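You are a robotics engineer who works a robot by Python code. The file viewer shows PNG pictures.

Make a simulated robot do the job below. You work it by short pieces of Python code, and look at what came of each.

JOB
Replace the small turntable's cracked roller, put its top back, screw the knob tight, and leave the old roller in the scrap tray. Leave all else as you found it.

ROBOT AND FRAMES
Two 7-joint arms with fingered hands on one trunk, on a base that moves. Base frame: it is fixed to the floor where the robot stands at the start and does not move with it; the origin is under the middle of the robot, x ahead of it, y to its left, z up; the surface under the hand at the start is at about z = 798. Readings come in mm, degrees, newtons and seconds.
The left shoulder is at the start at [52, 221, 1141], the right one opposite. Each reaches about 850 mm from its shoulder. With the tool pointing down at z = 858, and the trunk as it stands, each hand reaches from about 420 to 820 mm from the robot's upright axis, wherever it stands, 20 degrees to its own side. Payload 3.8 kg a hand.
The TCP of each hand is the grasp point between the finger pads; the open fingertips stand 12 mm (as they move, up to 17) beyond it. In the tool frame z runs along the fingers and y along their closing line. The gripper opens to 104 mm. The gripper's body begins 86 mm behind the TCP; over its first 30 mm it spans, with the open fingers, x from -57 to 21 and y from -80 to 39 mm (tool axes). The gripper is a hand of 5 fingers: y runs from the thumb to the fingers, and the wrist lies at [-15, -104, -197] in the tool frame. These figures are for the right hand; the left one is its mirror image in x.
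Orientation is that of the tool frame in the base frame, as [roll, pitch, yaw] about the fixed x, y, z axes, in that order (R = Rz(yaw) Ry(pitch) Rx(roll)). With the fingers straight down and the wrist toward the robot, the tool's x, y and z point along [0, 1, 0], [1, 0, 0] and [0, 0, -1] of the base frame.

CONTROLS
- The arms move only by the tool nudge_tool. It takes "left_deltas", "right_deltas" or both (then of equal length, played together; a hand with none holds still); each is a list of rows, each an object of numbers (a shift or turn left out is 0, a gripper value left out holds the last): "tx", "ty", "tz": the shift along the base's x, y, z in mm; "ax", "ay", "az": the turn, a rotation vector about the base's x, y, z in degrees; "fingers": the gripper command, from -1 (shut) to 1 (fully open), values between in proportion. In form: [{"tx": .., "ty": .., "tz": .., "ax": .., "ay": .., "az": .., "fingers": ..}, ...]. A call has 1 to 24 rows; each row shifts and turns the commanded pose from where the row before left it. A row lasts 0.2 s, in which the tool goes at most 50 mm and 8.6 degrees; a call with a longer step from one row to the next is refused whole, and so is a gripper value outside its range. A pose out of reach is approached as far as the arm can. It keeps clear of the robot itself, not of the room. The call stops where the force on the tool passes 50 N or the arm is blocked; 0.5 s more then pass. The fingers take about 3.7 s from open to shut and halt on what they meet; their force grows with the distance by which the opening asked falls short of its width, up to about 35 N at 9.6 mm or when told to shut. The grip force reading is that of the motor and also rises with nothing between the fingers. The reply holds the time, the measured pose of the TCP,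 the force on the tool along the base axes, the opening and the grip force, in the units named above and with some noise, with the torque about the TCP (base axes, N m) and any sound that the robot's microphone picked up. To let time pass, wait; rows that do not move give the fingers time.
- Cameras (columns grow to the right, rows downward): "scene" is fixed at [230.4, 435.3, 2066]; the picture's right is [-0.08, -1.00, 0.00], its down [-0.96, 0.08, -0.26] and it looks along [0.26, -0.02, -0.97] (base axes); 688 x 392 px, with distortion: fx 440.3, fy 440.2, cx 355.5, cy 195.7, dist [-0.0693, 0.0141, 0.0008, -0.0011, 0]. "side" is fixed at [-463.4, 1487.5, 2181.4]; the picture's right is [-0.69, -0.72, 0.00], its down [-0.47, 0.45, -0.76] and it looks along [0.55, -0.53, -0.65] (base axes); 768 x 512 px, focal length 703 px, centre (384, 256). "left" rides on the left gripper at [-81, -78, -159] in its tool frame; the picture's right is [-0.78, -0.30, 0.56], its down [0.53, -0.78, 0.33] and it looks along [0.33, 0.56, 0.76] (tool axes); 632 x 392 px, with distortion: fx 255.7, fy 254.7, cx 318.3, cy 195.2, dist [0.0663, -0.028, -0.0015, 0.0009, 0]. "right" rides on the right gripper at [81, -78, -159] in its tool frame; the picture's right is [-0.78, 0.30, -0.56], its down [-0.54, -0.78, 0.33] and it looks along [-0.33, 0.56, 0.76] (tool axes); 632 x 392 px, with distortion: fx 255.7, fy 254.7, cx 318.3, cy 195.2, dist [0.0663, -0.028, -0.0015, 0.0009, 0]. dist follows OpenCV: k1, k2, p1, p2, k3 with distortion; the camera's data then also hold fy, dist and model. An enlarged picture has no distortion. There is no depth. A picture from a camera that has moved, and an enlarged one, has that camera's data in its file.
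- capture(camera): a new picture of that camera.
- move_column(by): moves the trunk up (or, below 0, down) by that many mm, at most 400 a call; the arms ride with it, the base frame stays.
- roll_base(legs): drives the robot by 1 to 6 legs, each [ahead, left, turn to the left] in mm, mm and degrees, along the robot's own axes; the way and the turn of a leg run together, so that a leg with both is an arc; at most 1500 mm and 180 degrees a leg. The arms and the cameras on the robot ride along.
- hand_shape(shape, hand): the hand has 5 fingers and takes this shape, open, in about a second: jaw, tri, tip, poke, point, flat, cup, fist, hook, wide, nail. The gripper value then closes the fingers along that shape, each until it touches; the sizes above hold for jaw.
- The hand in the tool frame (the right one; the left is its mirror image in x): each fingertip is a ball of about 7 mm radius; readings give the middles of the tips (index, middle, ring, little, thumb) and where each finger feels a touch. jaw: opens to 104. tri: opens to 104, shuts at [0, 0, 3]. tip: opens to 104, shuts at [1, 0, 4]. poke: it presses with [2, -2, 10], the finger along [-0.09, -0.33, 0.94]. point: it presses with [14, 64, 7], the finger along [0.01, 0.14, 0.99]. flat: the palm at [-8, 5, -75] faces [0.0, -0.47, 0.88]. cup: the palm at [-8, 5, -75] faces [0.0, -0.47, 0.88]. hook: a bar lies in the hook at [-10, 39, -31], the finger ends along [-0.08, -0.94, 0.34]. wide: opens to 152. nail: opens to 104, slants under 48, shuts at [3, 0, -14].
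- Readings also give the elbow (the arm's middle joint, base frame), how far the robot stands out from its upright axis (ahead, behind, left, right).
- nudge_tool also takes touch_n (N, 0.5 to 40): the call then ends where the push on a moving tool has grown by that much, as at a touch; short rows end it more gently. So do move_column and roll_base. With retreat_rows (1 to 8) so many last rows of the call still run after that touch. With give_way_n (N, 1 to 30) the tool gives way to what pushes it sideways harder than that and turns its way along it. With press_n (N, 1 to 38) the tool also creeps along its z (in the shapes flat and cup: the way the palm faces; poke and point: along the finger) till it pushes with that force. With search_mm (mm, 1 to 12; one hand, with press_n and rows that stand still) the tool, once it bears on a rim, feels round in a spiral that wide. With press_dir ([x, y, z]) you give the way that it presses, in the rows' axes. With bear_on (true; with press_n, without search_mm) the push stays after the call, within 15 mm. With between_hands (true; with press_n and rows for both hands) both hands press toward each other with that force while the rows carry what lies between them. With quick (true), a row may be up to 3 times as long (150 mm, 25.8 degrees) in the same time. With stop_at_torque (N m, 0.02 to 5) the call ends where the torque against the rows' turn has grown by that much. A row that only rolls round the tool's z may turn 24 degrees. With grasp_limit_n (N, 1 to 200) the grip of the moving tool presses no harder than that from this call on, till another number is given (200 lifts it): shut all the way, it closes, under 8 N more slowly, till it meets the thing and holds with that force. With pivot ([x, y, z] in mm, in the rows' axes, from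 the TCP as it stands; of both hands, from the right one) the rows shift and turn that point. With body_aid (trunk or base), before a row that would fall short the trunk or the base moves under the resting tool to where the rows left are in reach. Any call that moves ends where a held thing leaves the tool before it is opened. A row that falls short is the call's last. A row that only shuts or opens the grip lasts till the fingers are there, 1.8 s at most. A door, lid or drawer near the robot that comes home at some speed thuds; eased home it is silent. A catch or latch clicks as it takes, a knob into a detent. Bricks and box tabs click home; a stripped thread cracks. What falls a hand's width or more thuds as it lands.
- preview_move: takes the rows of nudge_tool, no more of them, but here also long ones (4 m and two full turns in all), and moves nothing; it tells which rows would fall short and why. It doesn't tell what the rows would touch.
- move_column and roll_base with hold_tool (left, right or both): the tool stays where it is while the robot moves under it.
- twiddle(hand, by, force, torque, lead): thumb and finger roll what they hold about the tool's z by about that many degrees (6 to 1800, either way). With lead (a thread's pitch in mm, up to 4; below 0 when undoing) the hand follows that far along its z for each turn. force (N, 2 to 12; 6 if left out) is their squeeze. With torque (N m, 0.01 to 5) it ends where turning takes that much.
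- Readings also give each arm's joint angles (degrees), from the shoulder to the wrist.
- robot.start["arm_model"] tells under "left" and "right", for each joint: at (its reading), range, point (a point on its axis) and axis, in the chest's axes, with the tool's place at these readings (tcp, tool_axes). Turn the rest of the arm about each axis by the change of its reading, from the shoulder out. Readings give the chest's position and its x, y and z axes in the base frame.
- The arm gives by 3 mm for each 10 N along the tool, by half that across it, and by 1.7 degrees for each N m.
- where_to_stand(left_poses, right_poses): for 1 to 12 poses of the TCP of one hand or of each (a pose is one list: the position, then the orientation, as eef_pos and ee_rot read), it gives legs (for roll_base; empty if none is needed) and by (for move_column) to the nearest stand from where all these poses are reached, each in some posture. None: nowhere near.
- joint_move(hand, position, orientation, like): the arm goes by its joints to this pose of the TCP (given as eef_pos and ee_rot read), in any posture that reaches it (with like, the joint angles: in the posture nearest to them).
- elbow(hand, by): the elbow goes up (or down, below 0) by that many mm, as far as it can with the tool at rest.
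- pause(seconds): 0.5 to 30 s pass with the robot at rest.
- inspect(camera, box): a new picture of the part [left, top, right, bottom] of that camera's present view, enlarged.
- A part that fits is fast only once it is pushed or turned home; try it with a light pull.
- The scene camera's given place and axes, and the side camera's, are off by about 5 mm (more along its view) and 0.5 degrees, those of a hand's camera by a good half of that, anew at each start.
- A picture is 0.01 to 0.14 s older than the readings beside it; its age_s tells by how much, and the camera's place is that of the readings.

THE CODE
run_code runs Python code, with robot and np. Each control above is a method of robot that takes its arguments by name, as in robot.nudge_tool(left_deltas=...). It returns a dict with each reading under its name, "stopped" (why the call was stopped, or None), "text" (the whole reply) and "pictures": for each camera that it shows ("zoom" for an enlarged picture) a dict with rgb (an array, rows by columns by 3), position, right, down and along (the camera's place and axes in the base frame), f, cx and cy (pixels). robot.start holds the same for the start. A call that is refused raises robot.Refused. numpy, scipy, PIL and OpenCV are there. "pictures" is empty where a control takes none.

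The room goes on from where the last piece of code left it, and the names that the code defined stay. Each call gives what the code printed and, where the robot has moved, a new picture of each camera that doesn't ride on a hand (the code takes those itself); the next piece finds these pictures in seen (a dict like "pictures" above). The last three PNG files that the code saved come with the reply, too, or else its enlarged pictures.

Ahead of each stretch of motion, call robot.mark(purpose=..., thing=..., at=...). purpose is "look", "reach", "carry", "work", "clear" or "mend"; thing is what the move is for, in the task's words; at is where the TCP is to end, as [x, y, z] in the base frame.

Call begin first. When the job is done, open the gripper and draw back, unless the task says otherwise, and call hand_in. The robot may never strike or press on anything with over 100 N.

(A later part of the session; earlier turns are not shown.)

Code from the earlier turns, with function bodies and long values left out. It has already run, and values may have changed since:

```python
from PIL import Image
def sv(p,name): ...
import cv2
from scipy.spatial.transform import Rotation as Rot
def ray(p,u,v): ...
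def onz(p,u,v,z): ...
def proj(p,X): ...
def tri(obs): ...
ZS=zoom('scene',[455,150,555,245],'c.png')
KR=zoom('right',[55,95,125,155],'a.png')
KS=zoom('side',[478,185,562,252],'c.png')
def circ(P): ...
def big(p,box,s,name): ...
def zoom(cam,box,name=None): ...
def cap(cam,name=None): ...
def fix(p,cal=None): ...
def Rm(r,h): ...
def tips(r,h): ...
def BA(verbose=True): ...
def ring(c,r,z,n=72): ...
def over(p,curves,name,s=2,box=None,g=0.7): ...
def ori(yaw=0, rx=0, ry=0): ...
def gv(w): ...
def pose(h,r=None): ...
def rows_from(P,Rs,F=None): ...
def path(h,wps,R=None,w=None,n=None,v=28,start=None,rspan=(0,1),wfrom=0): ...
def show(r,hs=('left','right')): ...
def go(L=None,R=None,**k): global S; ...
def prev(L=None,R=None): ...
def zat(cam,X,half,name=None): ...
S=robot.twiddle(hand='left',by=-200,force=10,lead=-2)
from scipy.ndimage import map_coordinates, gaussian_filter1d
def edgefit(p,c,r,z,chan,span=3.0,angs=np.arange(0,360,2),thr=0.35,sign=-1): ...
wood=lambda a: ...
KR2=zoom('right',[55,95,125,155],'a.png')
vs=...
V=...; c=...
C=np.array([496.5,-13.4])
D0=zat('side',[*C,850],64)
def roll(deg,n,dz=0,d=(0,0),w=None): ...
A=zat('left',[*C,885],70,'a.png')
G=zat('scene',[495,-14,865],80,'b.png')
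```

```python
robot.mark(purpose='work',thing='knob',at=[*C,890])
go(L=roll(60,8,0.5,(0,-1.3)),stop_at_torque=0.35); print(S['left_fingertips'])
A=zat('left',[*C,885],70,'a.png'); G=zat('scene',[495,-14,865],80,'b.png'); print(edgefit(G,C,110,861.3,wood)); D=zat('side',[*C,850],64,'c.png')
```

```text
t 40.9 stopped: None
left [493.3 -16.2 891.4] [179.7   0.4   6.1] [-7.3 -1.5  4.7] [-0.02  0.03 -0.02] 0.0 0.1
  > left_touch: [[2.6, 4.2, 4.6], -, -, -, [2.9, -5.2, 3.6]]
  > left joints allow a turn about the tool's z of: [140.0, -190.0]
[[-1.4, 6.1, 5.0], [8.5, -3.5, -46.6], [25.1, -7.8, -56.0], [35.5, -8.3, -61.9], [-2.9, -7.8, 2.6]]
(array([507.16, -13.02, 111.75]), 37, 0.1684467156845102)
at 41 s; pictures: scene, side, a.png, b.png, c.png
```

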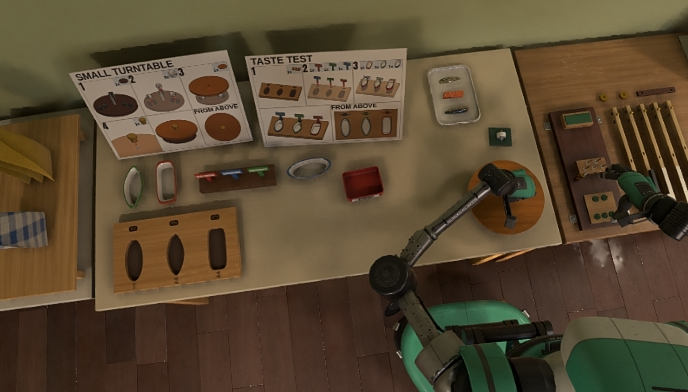

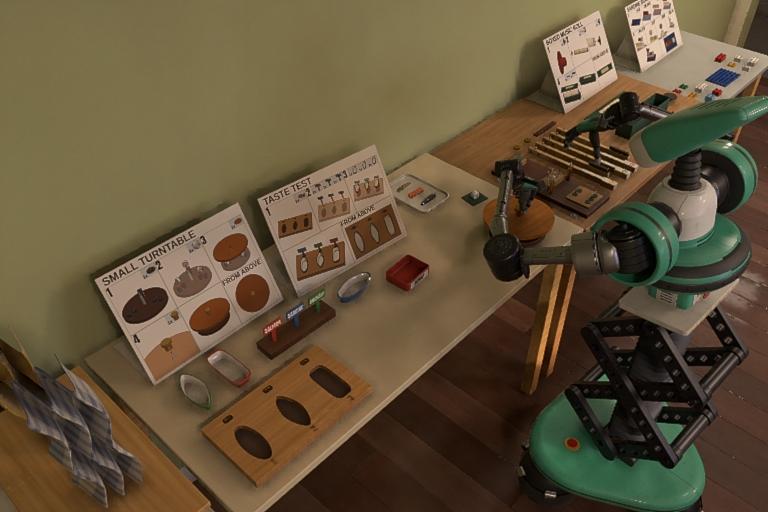

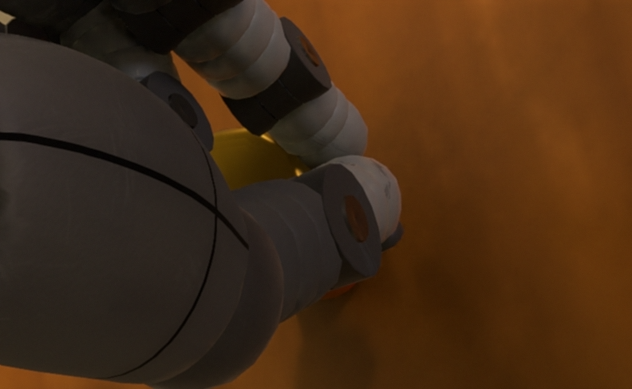

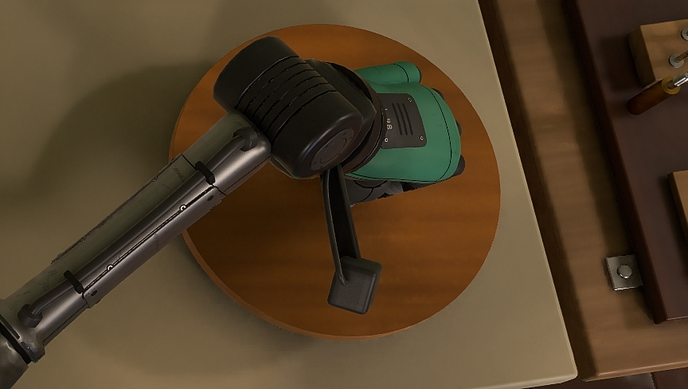

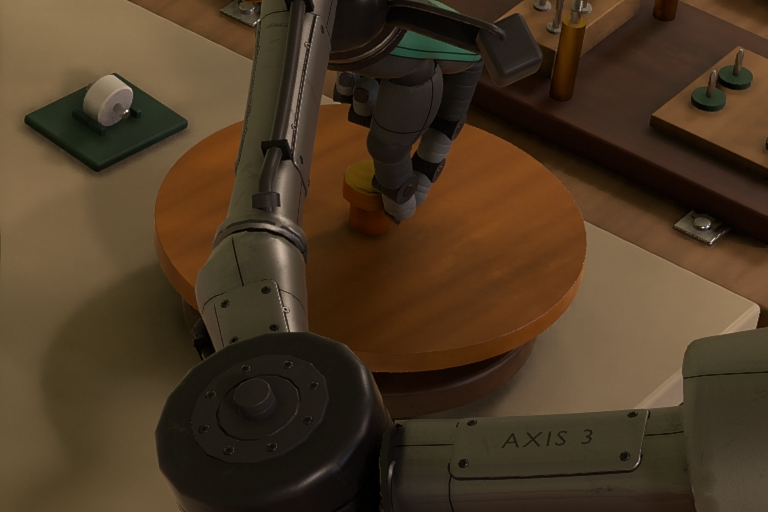

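```python
e=edgefit(G,[509,-11],110,861.3,wood); print(e)
robot.mark(purpose='mend',thing='knob',at=[509,-11,889])
go(L=path('left',[[490,-16,900],[500,-13,916],[e[0][0],e[0][1],920]],ori(-100),w=20,n=6))
S=robot.hand_shape(shape='tri',hand='left'); show(S,['left']); print(S['left_fingertips'])
A=zat('left',[509,-11,885],70,'a.png'); G=zat('scene',[505,-12,865],80,'b.png'); print(edgefit(G,e[0][:2],110,861.3,wood)); D=zat('side',[*C,850],64,'c.png')
```

```text
(array([507.82, -13.62, 110.14]), 124, 0.4226114102157439)
t 42.6 stopped: None
left [510.2 -12.4 917.1] [-179.9   -0.1   -9.5] [0.4 0.  1.3] [-0.04  0.02  0.02] 22.7 0.0
  > left joints allow a turn about the tool's z of: [110.0, -220.0]
t 43.5 stopped: None
left [510.2 -12.3 917.1] [-179.8   -0.1   -9.5] [ 0.2  0.5 -0.6] [-0.01 -0.01 -0.02] 93.2 0.0
[[-7.2, 57.2, 3.2], [9.5, 53.5, 3.6], [25.1, -7.8, -56.0], [35.5, -8.3, -61.9], [0.5, -58.9, 1.9]]
(array([505.75, -14.4 , 109.77]), 117, 0.09376382473975298)
at 44 s; pictures: scene, side, a.png, b.png, c.png
```

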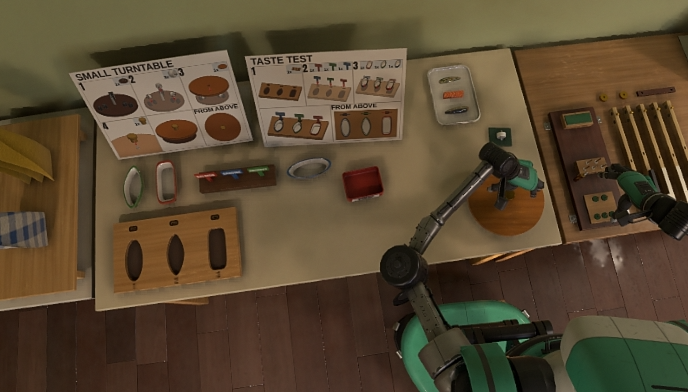

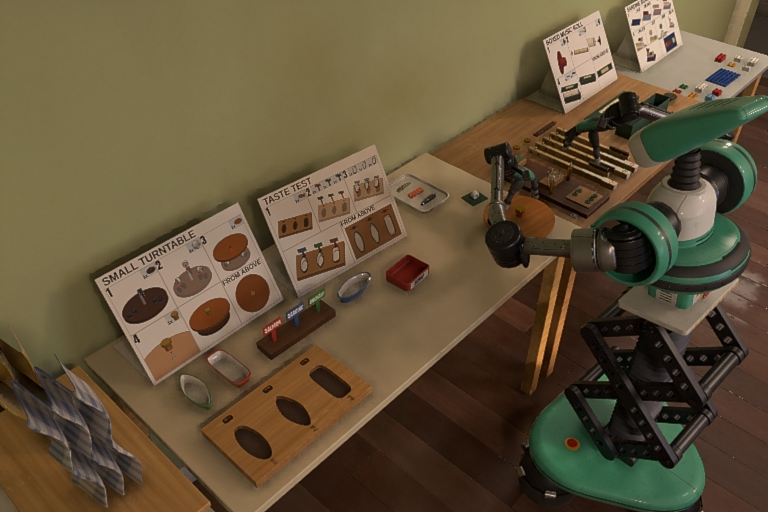

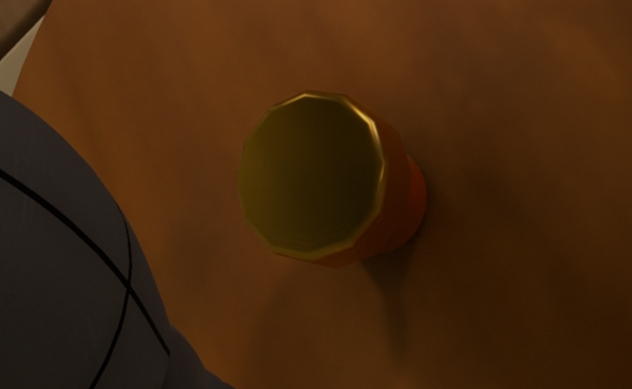

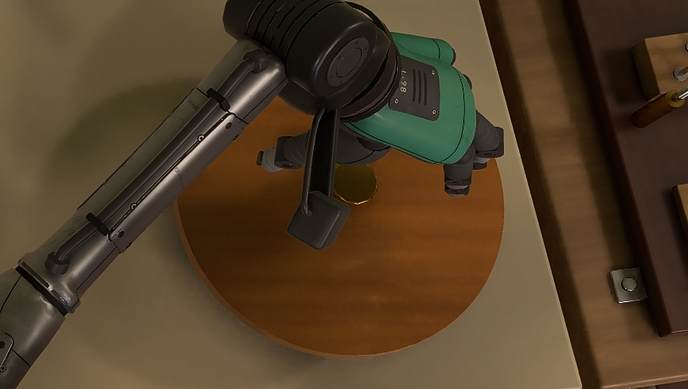

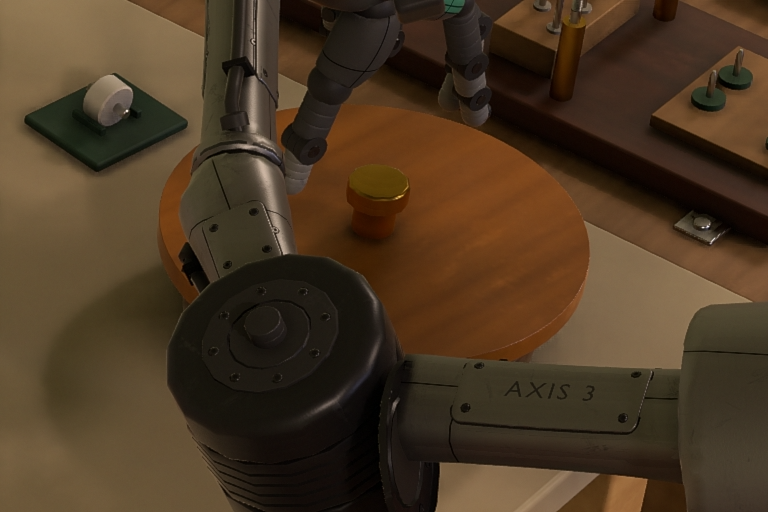

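```python
vs=[(306,92),(346,96),(373,122),(384,165),(377,210),(352,245),(314,260),(275,253),(246,224),(236,185),(246,142),(273,108)]
for z in (889.3,890.3,891.3):
    V=np.array([onz(fix(A),u,v,z) for u,v in vs]); print(circ(V)); c=circ(V)[0]
print(np.degrees(np.arctan2(V[:,1]-c[1],V[:,0]-c[0]))%30)
print([onz(fix(D),378.5,182,z) for z in (890.5,891.5)])
A2=cap('left','a.png'); B=cap('right','b.png')
```

```text
(array([507.16, -13.69]), np.float64(15.65210202184509), np.float64(0.18262793561033724))
(array([506.83, -13.2 ]), np.float64(15.568243557770357), np.float64(0.18164947928823327))
(array([506.49, -12.71]), np.float64(15.48438509369327), np.float64(0.18067102296614096))
[28.62 26.99 28.98 28.23 28.31  0.21  1.    0.31 28.89 29.89 28.75 26.85]
[array([506.79, -13.98, 890.5 ]), array([506.04, -12.81, 891.5 ])]
at 46 s; pictures: a.png, b.png
```

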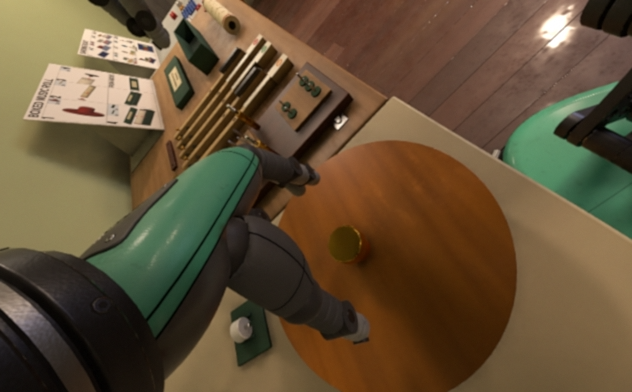

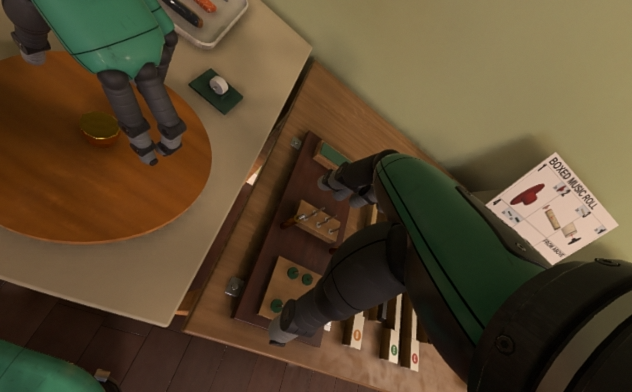

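```python
import glob
fs=sorted(glob.glob('*zoom.png')); L=[f for f in fs if Image.open(f).size==(768,512)]; print(L)
ims=[(np.asarray(Image.open(f).convert('RGB'))[280:512,130:640].astype(float)/255*3).clip(0,1)**0.7*255 for f in L[-5:-1]]
im=np.vstack([np.hstack(ims[:2]),np.hstack(ims[2:])]).astype(np.uint8)
Image.fromarray(cv2.resize(im,None,fx=1.5,fy=1.5)).save('a.png')
```

```text
[]
Traceback (most recent call last):
  File "code25", line 5, in <module>
    im=np.vstack([np.hstack(ims[:2]),np.hstack(ims[2:])]).astype(np.uint8)
                  ~~~~~~~~~^^^^^^^^^
ValueError: need at least one array to concatenate
at 46 s; pictures: none, as the robot has not moved
```

```python
ims=[(np.asarray(p['rgb'])[280:512,100:640].astype(float)/255*3).clip(0,1)**0.7*255 for p in (KS,D0)]
Image.fromarray(cv2.resize(np.vstack(ims).astype(np.uint8),None,fx=2,fy=2)).save('a.png')
prev(R=[([500,-150,960],ori(30,10)),([506,-99,880],Rot.from_rotvec([22,0,0],degrees=True)*ori(50)),([506,-99,870],Rot.from_rotvec([22,0,0],degrees=True)*ori(50))],
     L=[([506,-14,915],ori(-70)),([506,-14,905],ori(-45)),([506,-14,889],ori(-45))])
```

```text
every row is in reach
left fingertips at the last pose, as now bent (base frame): [[542.0, -62.0, 887.0], [555.0, -49.0, 886.0], [519.0, 10.0, 946.0], [526.0, 17.0, 952.0], [464.0, 29.0, 889.0]]
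right fingertips at the last pose, as now bent (base frame): [[539.0, -53.0, 887.0], [553.0, -62.0, 882.0], [566.0, -74.0, 882.0], [576.0, -91.0, 895.0], [469.0, -140.0, 853.0]]
at 48 s; pictures: scene, side, a.png
```

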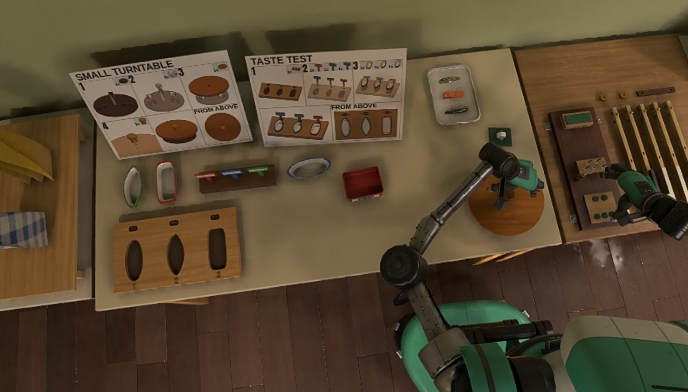

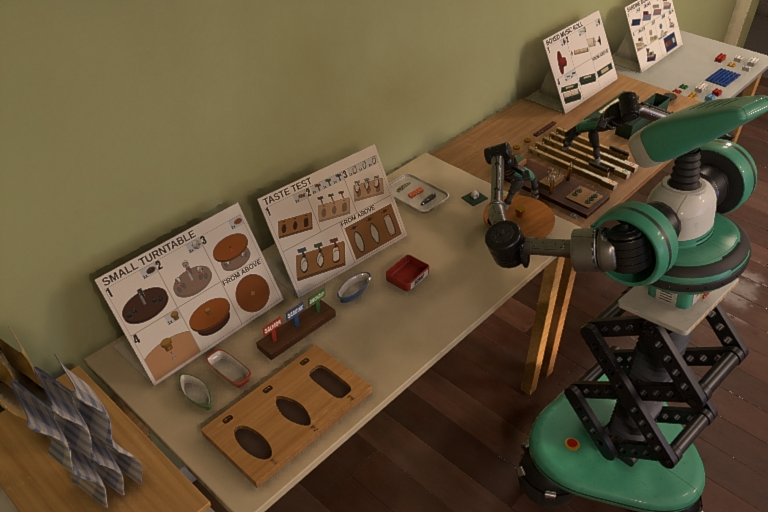

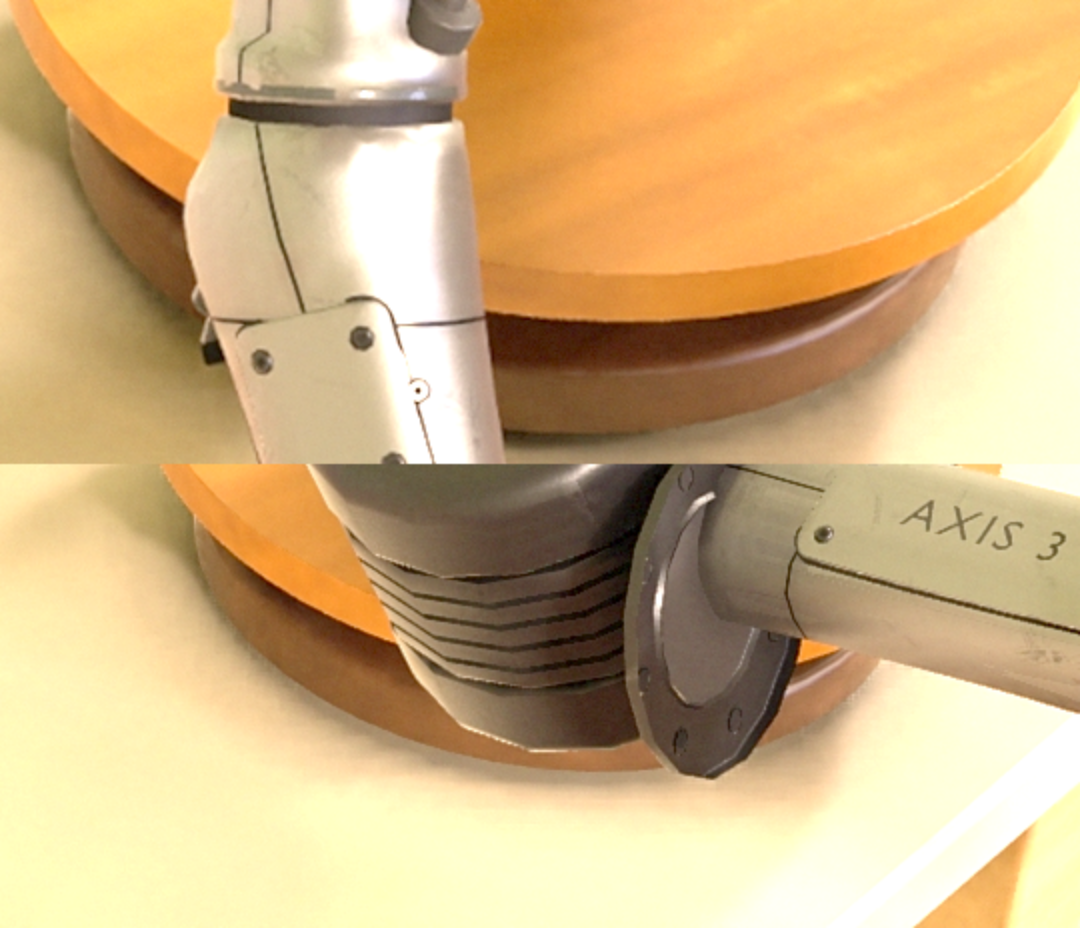

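```python
C=np.array([506.4,-13.8])
robot.mark(purpose='reach',thing='knob',at=[*C,889])
go(L=path('left',[[*C,905],[*C,889.8]],ori(-106),w=38,n=10)+[dict(fingers=-1)],grasp_limit_n=22); print(S['left_fingertips'])
A=zat('left',[*C,885],70,'a.png'); B=zat('right',[*C,885],50,'b.png')
```

```text
t 52.0 stopped: None
left [507.3 -15.  891. ] [-179.8   -0.1  -16.1] [-0.2 -0.4 -0.2] [ 0.03 -0.01 -0.02] 24.9 17.2
  > left_touch: [[-6.6, 15.3, 4.0], [7.3, 13.9, 3.8], -, -, [-0.2, -15.3, 2.9]]
  > left joints allow a turn about the tool's z of: [110.0, -220.0]
[[-8.2, 18.9, 3.6], [8.7, 17.5, 4.4], [25.0, -7.9, -59.8], [36.2, -8.9, -67.1], [0.2, -20.3, 2.0]]
at 52 s; pictures: scene, side, a.png, b.png
```

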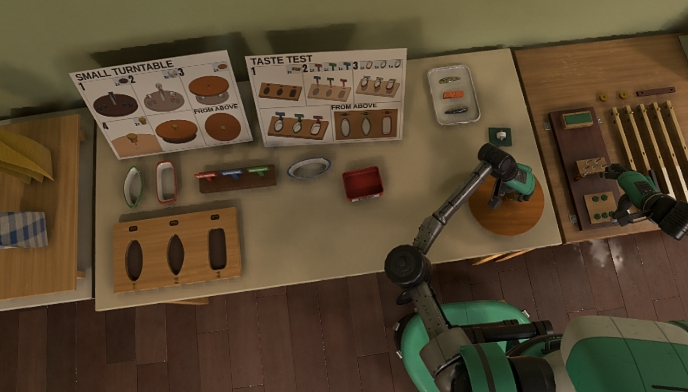

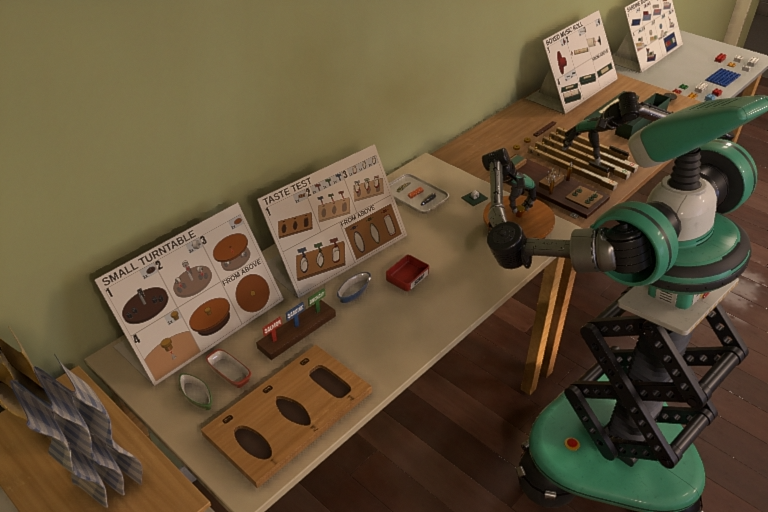

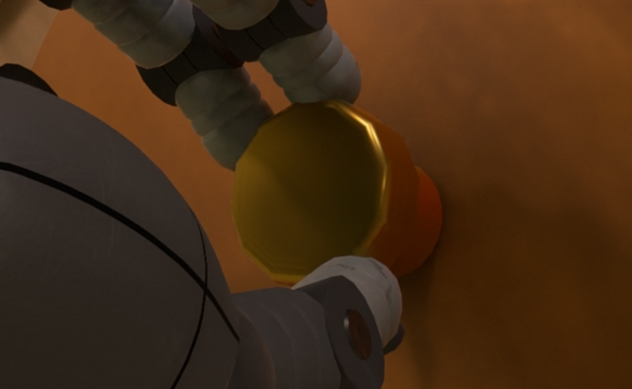

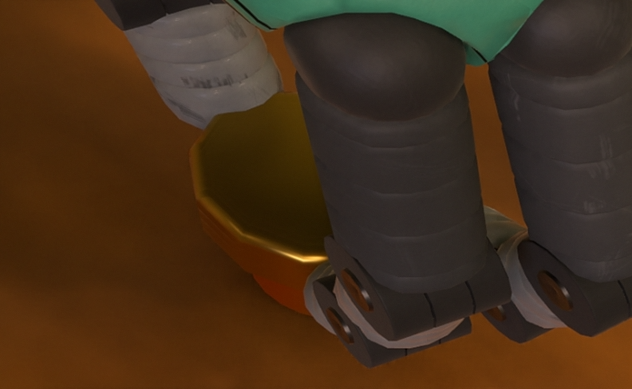

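```python
robot.mark(purpose='work',thing='knob',at=[*C,890])
go(L=roll(12,4,-1.2,(-0.4,0.5)),stop_at_torque=0.3); print(S['left_fingertips'])
A=zat('left',[*C,885],70,'a.png'); B=zat('right',[*C,885],50,'b.png')
```

```text
t 53.3 stopped: None
left [506.2 -13.9 890.6] [-179.9    0.    -4.4] [-0.1  1.3  3. ] [-0.01  0.   -0.17] 22.8 21.8
  > left_touch: [[-7.5, 14.3, 4.0], [6.5, 15.0, 4.2], -, -, [3.0, -15.4, 2.0]]
  > left joints allow a turn about the tool's z of: [120.0, -210.0]
[[-9.2, 18.3, 2.9], [9.2, 19.5, 3.8], [25.3, -3.9, -65.5], [36.1, -6.1, -71.0], [4.5, -19.6, 2.6]]
at 53 s; pictures: scene, side, a.png, b.png
```

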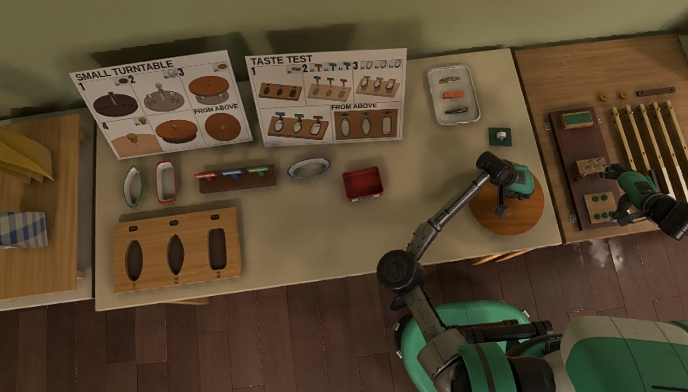

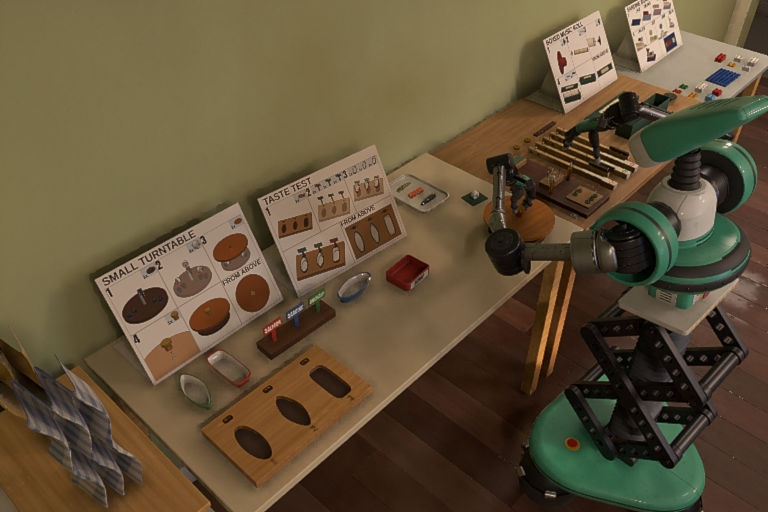

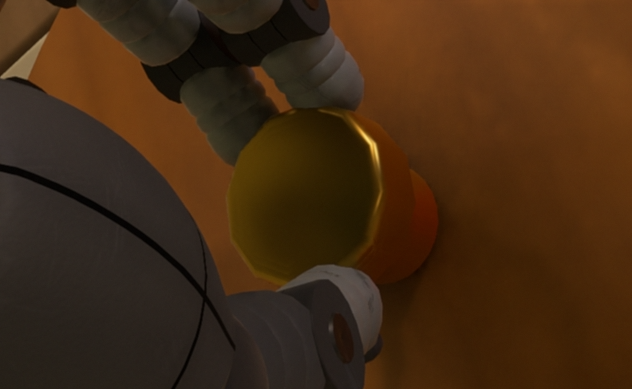

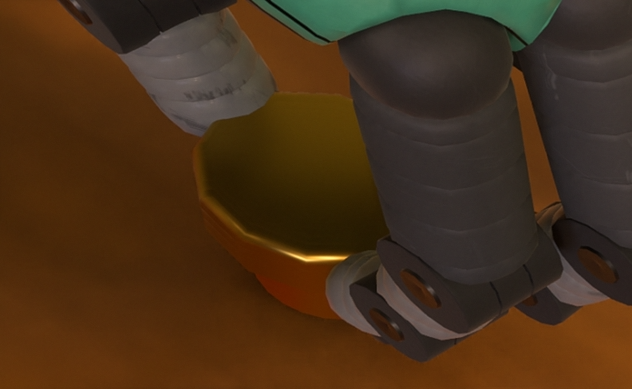

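```python
go(L=roll(10,3,0),stop_at_torque=0.25); print(S['left_fingertips'])
A=zat('left',[*C,885],70,'a.png'); B=zat('right',[*C,885],50,'b.png')
```

```text
t 54.3 stopped: None
left [506.3 -13.8 890.5] [180.   -0.2   5.3] [ 0.5 -1.   3.6] [-0.03  0.   -0.28] 22.4 21.6
  > left_touch: [[-6.6, 14.7, 4.5], [7.5, 15.5, 3.9], -, -, [3.2, -14.1, 1.7]]
  > left joints allow a turn about the tool's z of: [130.0, -200.0]
[[-9.2, 18.3, 2.9], [9.2, 19.5, 3.8], [25.3, -3.9, -65.5], [36.1, -6.1, -71.0], [4.5, -19.6, 2.6]]
at 54 s; pictures: scene, side, a.png, b.png
```

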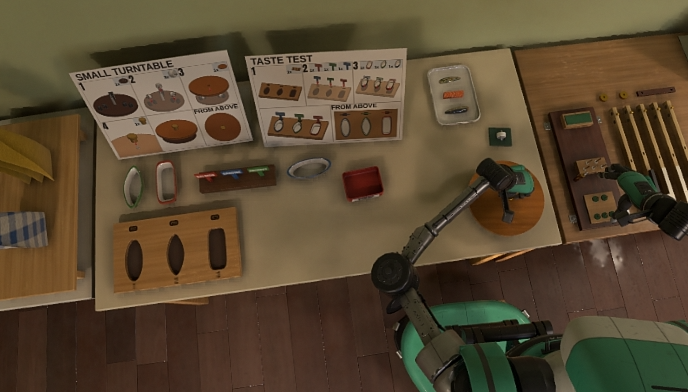

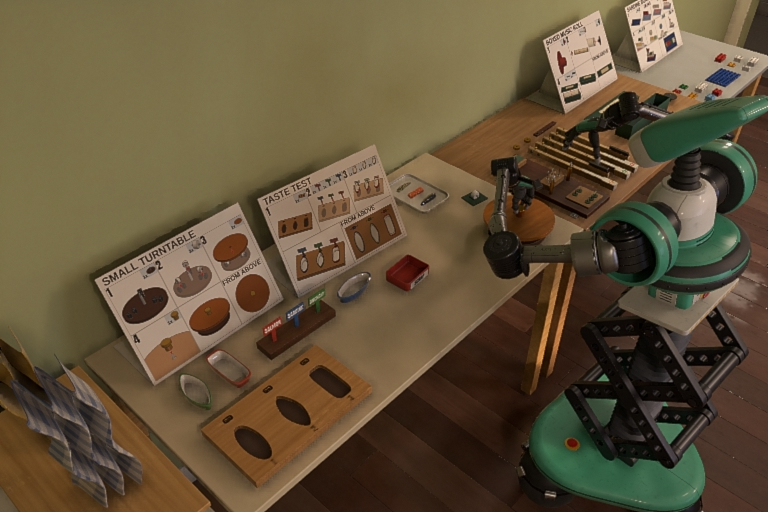

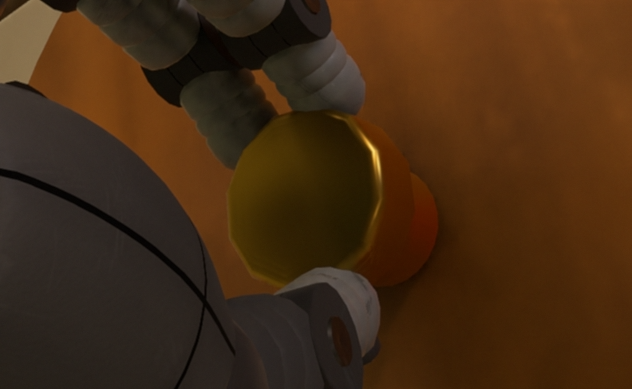

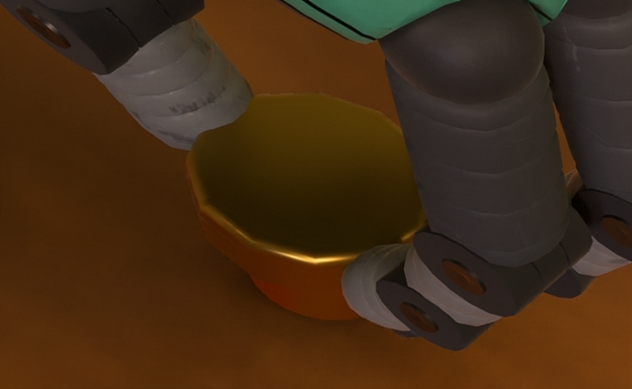

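```python
from scipy.ndimage import gaussian_filter, binary_erosion
def ortho(p,c,z,half=120,res=0.5,ang=0):
    g=np.arange(-half,half,res)+res/2; U,V=np.meshgrid(g,g); a=np.radians(ang)
    dx=-V; dy=-U
    X=np.stack([c[0]+dx*np.cos(a)-dy*np.sin(a),c[1]+dx*np.sin(a)+dy*np.cos(a),np.full(U.shape,z)],-1)
    uv=proj(fix(p),X.reshape(-1,3)).reshape(*U.shape,2).astype(np.float32)
    return cv2.remap(np.asarray(p['rgb']),uv[...,0],uv[...,1],cv2.INTER_CUBIC)
def grain(p,c,z=861.3):
    o=ortho(p,c,z,110,1.0).astype(float); w=gaussian_filter(wood(o),1); yy,xx=np.mgrid[:220,:220]; rr=np.hypot(xx-109.5,yy-109.5)
    m=binary_erosion((w>0.35)&(rr<107)&(rr>30),iterations=3).astype(float); l=np.log(o[...,0]+o[...,1]+5)
    hp=gaussian_filter(l*m,1.2)/(gaussian_filter(m,1.2)+1e-6)-gaussian_filter(l*m,6)/(gaussian_filter(m,6)+1e-6)
    return hp*m,m
def spin(g0,g1):
    best=[]
    for a in np.arange(-60,60,0.5):
        M=cv2.getRotationMatrix2D((109.5,109.5),a,1); h=cv2.warpAffine(g0[0],M,(220,220)); m=cv2.warpAffine(g0[1],M,(220,220))*g1[1]
        best.append(((h*g1[0]*m).sum()/np.sqrt((h*h*m).sum()*(g1[0]**2*m).sum()),a))
    return np.array(max(best))
g0=grain(ZS,[502.66,-8.65]); print('t44',spin(g0,grain(G,[505.75,-14.4])))
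def topnow(name=None):
    global G
    G=zat('scene',[505,-12,865],80,name); e=edgefit(G,C,110,861.3,wood); e=edgefit(G,e[0][:2],110,861.3,wood); print('top',e,'spin',spin(g0,grain(G,e[0][:2])))
    return e[0][:2]
topnow('a.png')
```

```text
t44 [0.86 7.  ]
top (array([505.88, -14.36, 109.84]), 145, 0.08563244051893548) spin [0.81 7.  ]
at 54 s; pictures: a.png
```

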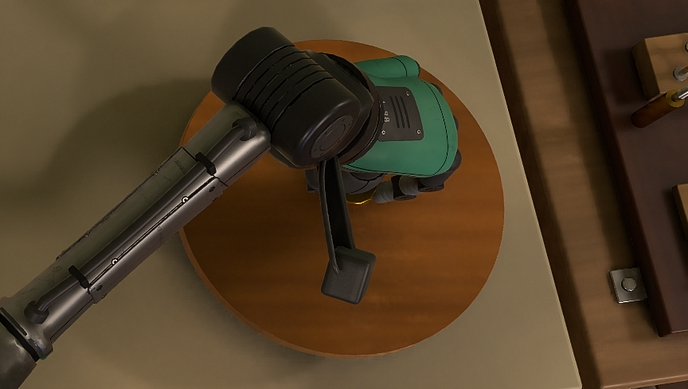

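```python
go(L=roll(16,4,0),stop_at_torque=0.15); print(S['left_fingertips'])
A=zat('left',[*C,885],70,'a.png'); B=zat('right',[*C,885],50,'b.png'); topnow()
```

```text
t 55.5 stopped: None
left [509.  -12.8 890.2] [179.9   0.   22. ] [5.  0.9 1.6] [ 0.01 -0.02  0.02] 22.4 21.7
  > left_touch: [[-6.4, 16.4, 4.3], [7.4, 12.6, 3.2], -, -, [-5.2, -14.5, 3.2]]
  > left joints allow a turn about the tool's z of: [140.0, -180.0]
[[-9.0, 20.3, 2.9], [10.7, 16.6, 2.6], [25.3, -3.9, -65.5], [36.1, -6.1, -71.0], [-6.0, -18.4, 1.8]]
top (array([505.9 , -14.32, 109.89]), 163, 0.09244517326209234) spin [0.89 7.  ]
at 55 s; pictures: scene, side, a.png, b.png
```

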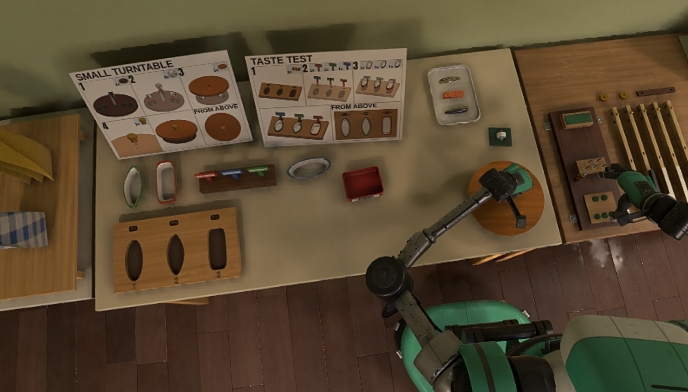

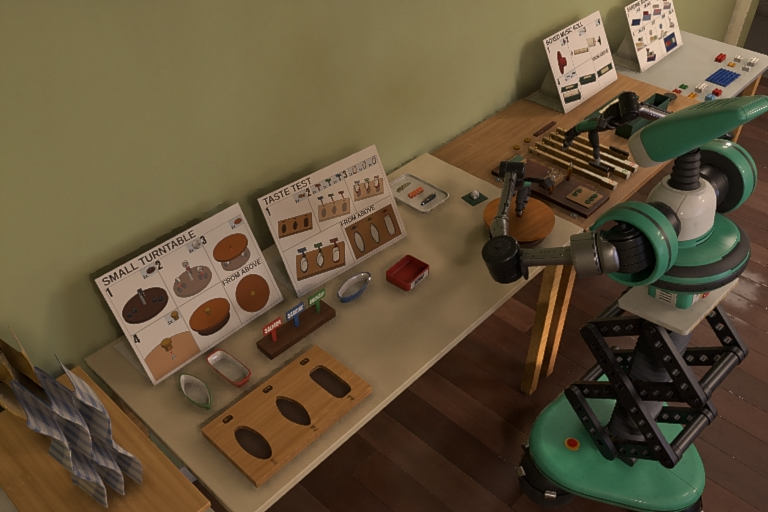

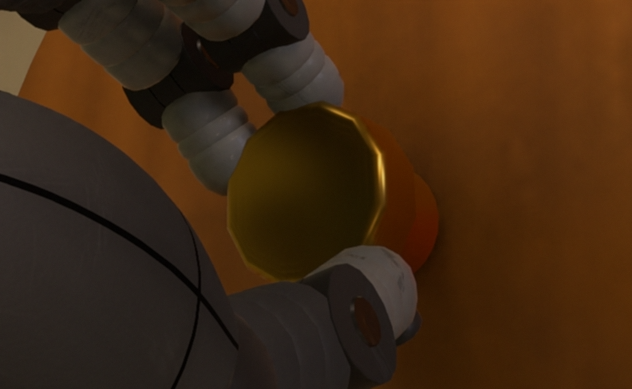

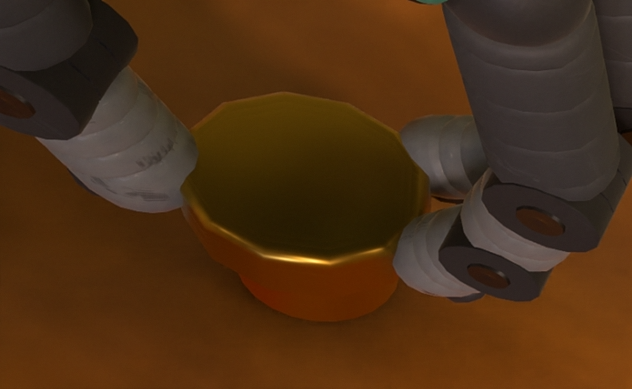

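```python
go(L=[dict(fingers=-1)]+roll(72,9,0.9),grasp_limit_n=8); print(S['left_fingertips'])
A=zat('left',[*C,885],70,'a.png'); D=zat('side',[*C,860],64,'b.png'); topnow()
```

```text
t 57.9 stopped: None
left [505.1 -12.9 891.2] [-179.9    0.1   94. ] [-1.1 -0.1  0.7] [ 0.03 -0.02 -0.02] 26.3 5.2
  > left_touch: [[-6.1, 15.5, 4.1], [5.8, 14.0, 4.4], -, -, [0.3, -15.1, 2.9]]
  > left joints allow a turn about the tool's z of: [220.0, -110.0]
[[-7.9, 20.0, 3.9], [9.1, 19.1, 3.4], [25.3, -3.9, -65.5], [36.1, -6.1, -71.0], [-1.1, -21.1, 2.7]]
top (array([505.99, -14.37, 109.8 ]), 117, 0.10027373166141729) spin [0.8 7. ]
at 58 s; pictures: scene, side, a.png, b.png
```

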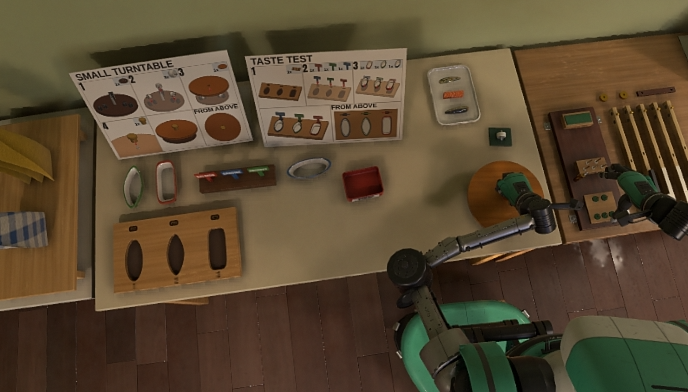

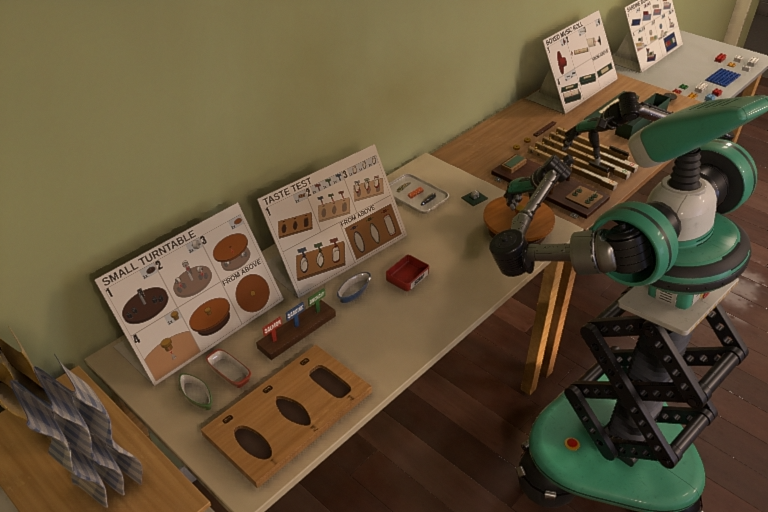

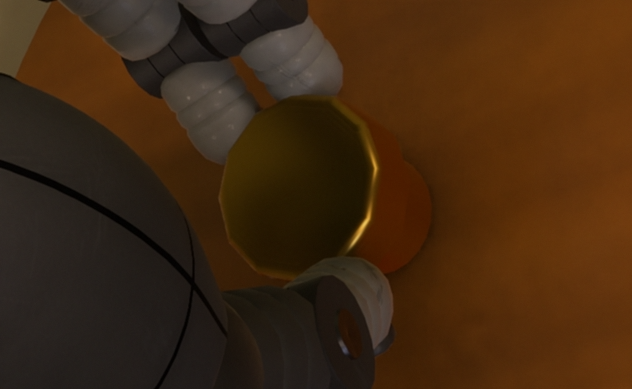

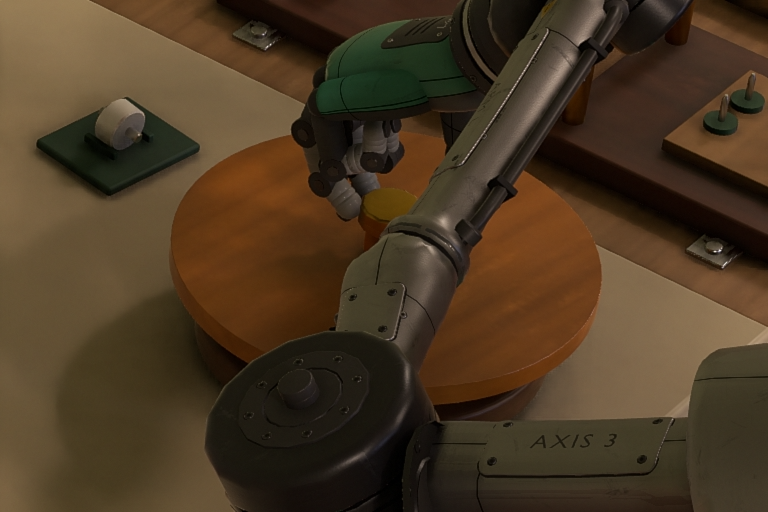

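```python
def knobz(name=None,z0=891):
    p=zat('side',[*C,880],64); q=fix(p)
    a=np.asarray(p['rgb']).astype(float); ch=(a[...,1]-a[...,2])/(a[...,0]+10)
    d=np.array([505.9,-14.3])-q['position'][:2]; d/=np.linalg.norm(d); out=[]
    for t in np.radians([-30,-20,-10,0,10,20]):
        dd=np.array([d[0]*np.cos(t)-d[1]*np.sin(t),d[0]*np.sin(t)+d[1]*np.cos(t)])
        zz=np.arange(z0-6,z0+8,0.05); uv=proj(q,np.c_[np.tile(np.array([505.9,-14.3])+15.3*dd,(len(zz),1)),zz])
        g=gaussian_filter1d(map_coordinates(ch,[uv[:,1],uv[:,0]],order=1),6,order=1,mode='nearest'); out.append(zz[np.argmin(g)])
    if name: big(p,(284,160,484,340),3,name)
    return np.array(out)
print(knobz('a.png'))
def stroke(deg,dz,d=(0,0),dz0=0):
    go(L=[dict(fingers=gv(43))]+roll(-deg,10,dz0,d)+[dict(fingers=-1)],grasp_limit_n=9)
    if S['stopped'] or not 22<S['left_grip_width']<32: return False
    go(L=roll(deg,13,dz),stop_at_torque=0.15)
    return not S['stopped']
stroke(150,1.1,dz0=-0.5)
print(knobz('b.png')); A=zat('left',[*C,885],70,'c.png'); topnow()
```

```text
[890.3  890.85 891.05 890.95 891.15 891.25]
t 63.0 stopped: None
left [505.9 -13.  889. ] [180.   0. -56.] [-1.9 -1.7  0.1] [0.   0.   0.03] 23.4 8.7
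  > left_touch: [[-7.1, 13.9, 4.3], [7.8, 15.1, 4.3], -, -, [-0.1, -15.5, 2.9]]
  > left joints allow a turn about the tool's z of: [70.0, -260.0]
t 66.1 stopped: None
left [508.  -14.1 890.5] [-180.    0.   94.] [-0.4 -3.4 -0.6] [-0.01 -0.02 -0.04] 22.0 8.7
  > left_touch: [[-6.6, 14.0, 5.2], [6.8, 14.4, 4.0], -, -, [-0.5, -15.1, 3.8]]
  > left joints allow a turn about the tool's z of: [220.0, -110.0]
[891.65 891.65 891.3  891.3  891.6  891.65]
top (array([506.07, -14.34, 109.8 ]), 127, 0.10650016273339702) spin [0.79 7.  ]
at 66 s; pictures: scene, side, a.png, b.png, c.png
```

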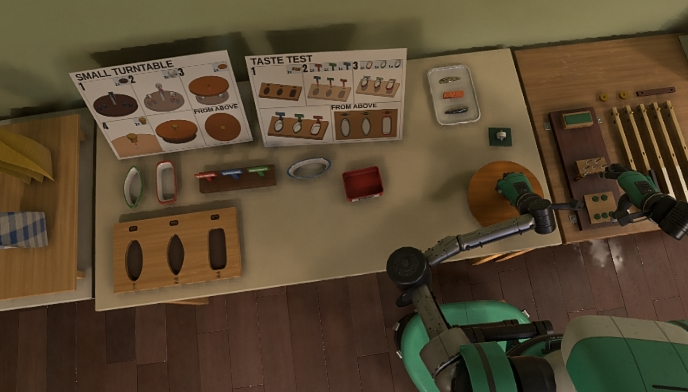

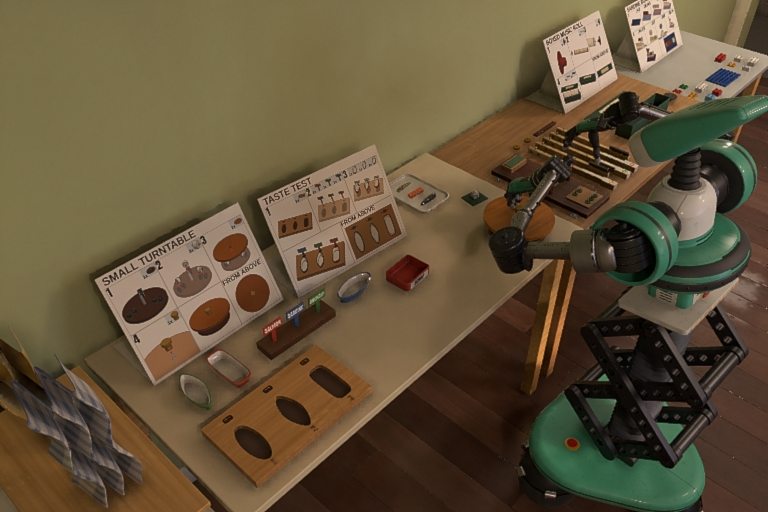

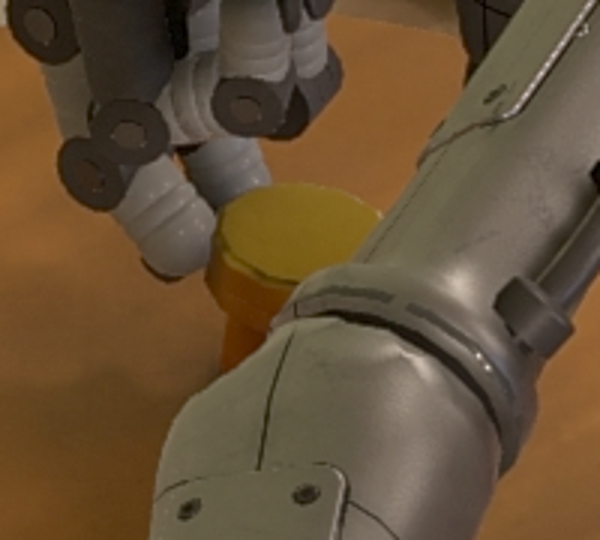

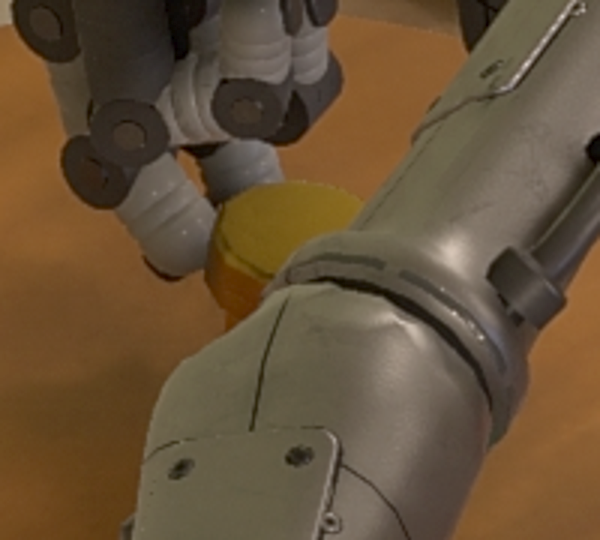

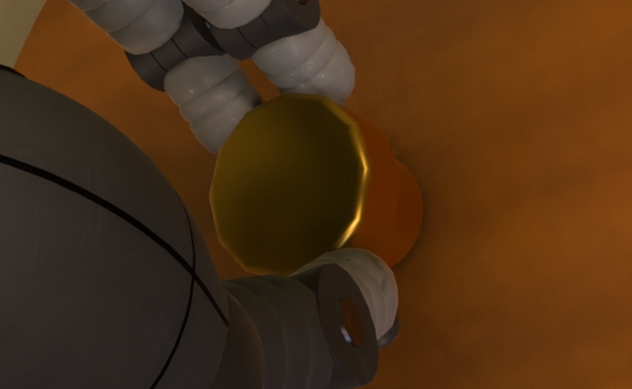

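```python
def undo(deg=180,rise=0.7,pull=1.8,back=1.8,d=(0,0)):
    go(L=[dict(fingers=gv(43))]+roll(-deg,11,-back,d)+[dict(fingers=-1)],grasp_limit_n=9)
    if S['stopped'] or not 20<S['left_grip_width']<32: return False
    r=roll(deg,14,rise)
    for x in r[-3:]: x['tz']+=pull/3
    go(L=r,stop_at_torque=0.15)
    return not S['stopped']
undone=270
if undo(back=0,d=(-0.4,-1.0)): undone+=180
print(undone,knobz('b.png',892)); A=zat('left',[*C,885],70,'c.png'); topnow()
```

```text
t 71.6 stopped: None
left [508.  -14.2 890.5] [-179.7   -0.1  -85.9] [ 0.5 -0.9  0.8] [-0.05  0.    0.  ] 26.2 7.0
  > left_touch: [[-5.7, 14.6, 3.2], [6.9, 13.5, 3.7], -, -, [0.4, -16.0, 2.6]]
  > left joints allow a turn about the tool's z of: [40.0, -290.0]
t 74.8 stopped: None
left [505.5 -13.1 891.9] [-179.7    0.    93.9] [ 0.4  2.3 -2.7] [ 0.   -0.02 -0.02] 23.7 9.5
  > left_touch: [[-6.2, 14.9, 4.2], [6.5, 13.8, 4.0], -, -, [0.6, -15.2, 2.7]]
  > left joints allow a turn about the tool's z of: [220.0, -110.0]
450 [893.8  897.5  897.9  897.65 898.7  898.  ]
top (array([506.03, -14.4 , 109.84]), 139, 0.08877015749317252) spin [0.73 7.  ]
at 75 s; pictures: scene, side, b.png, c.png
```

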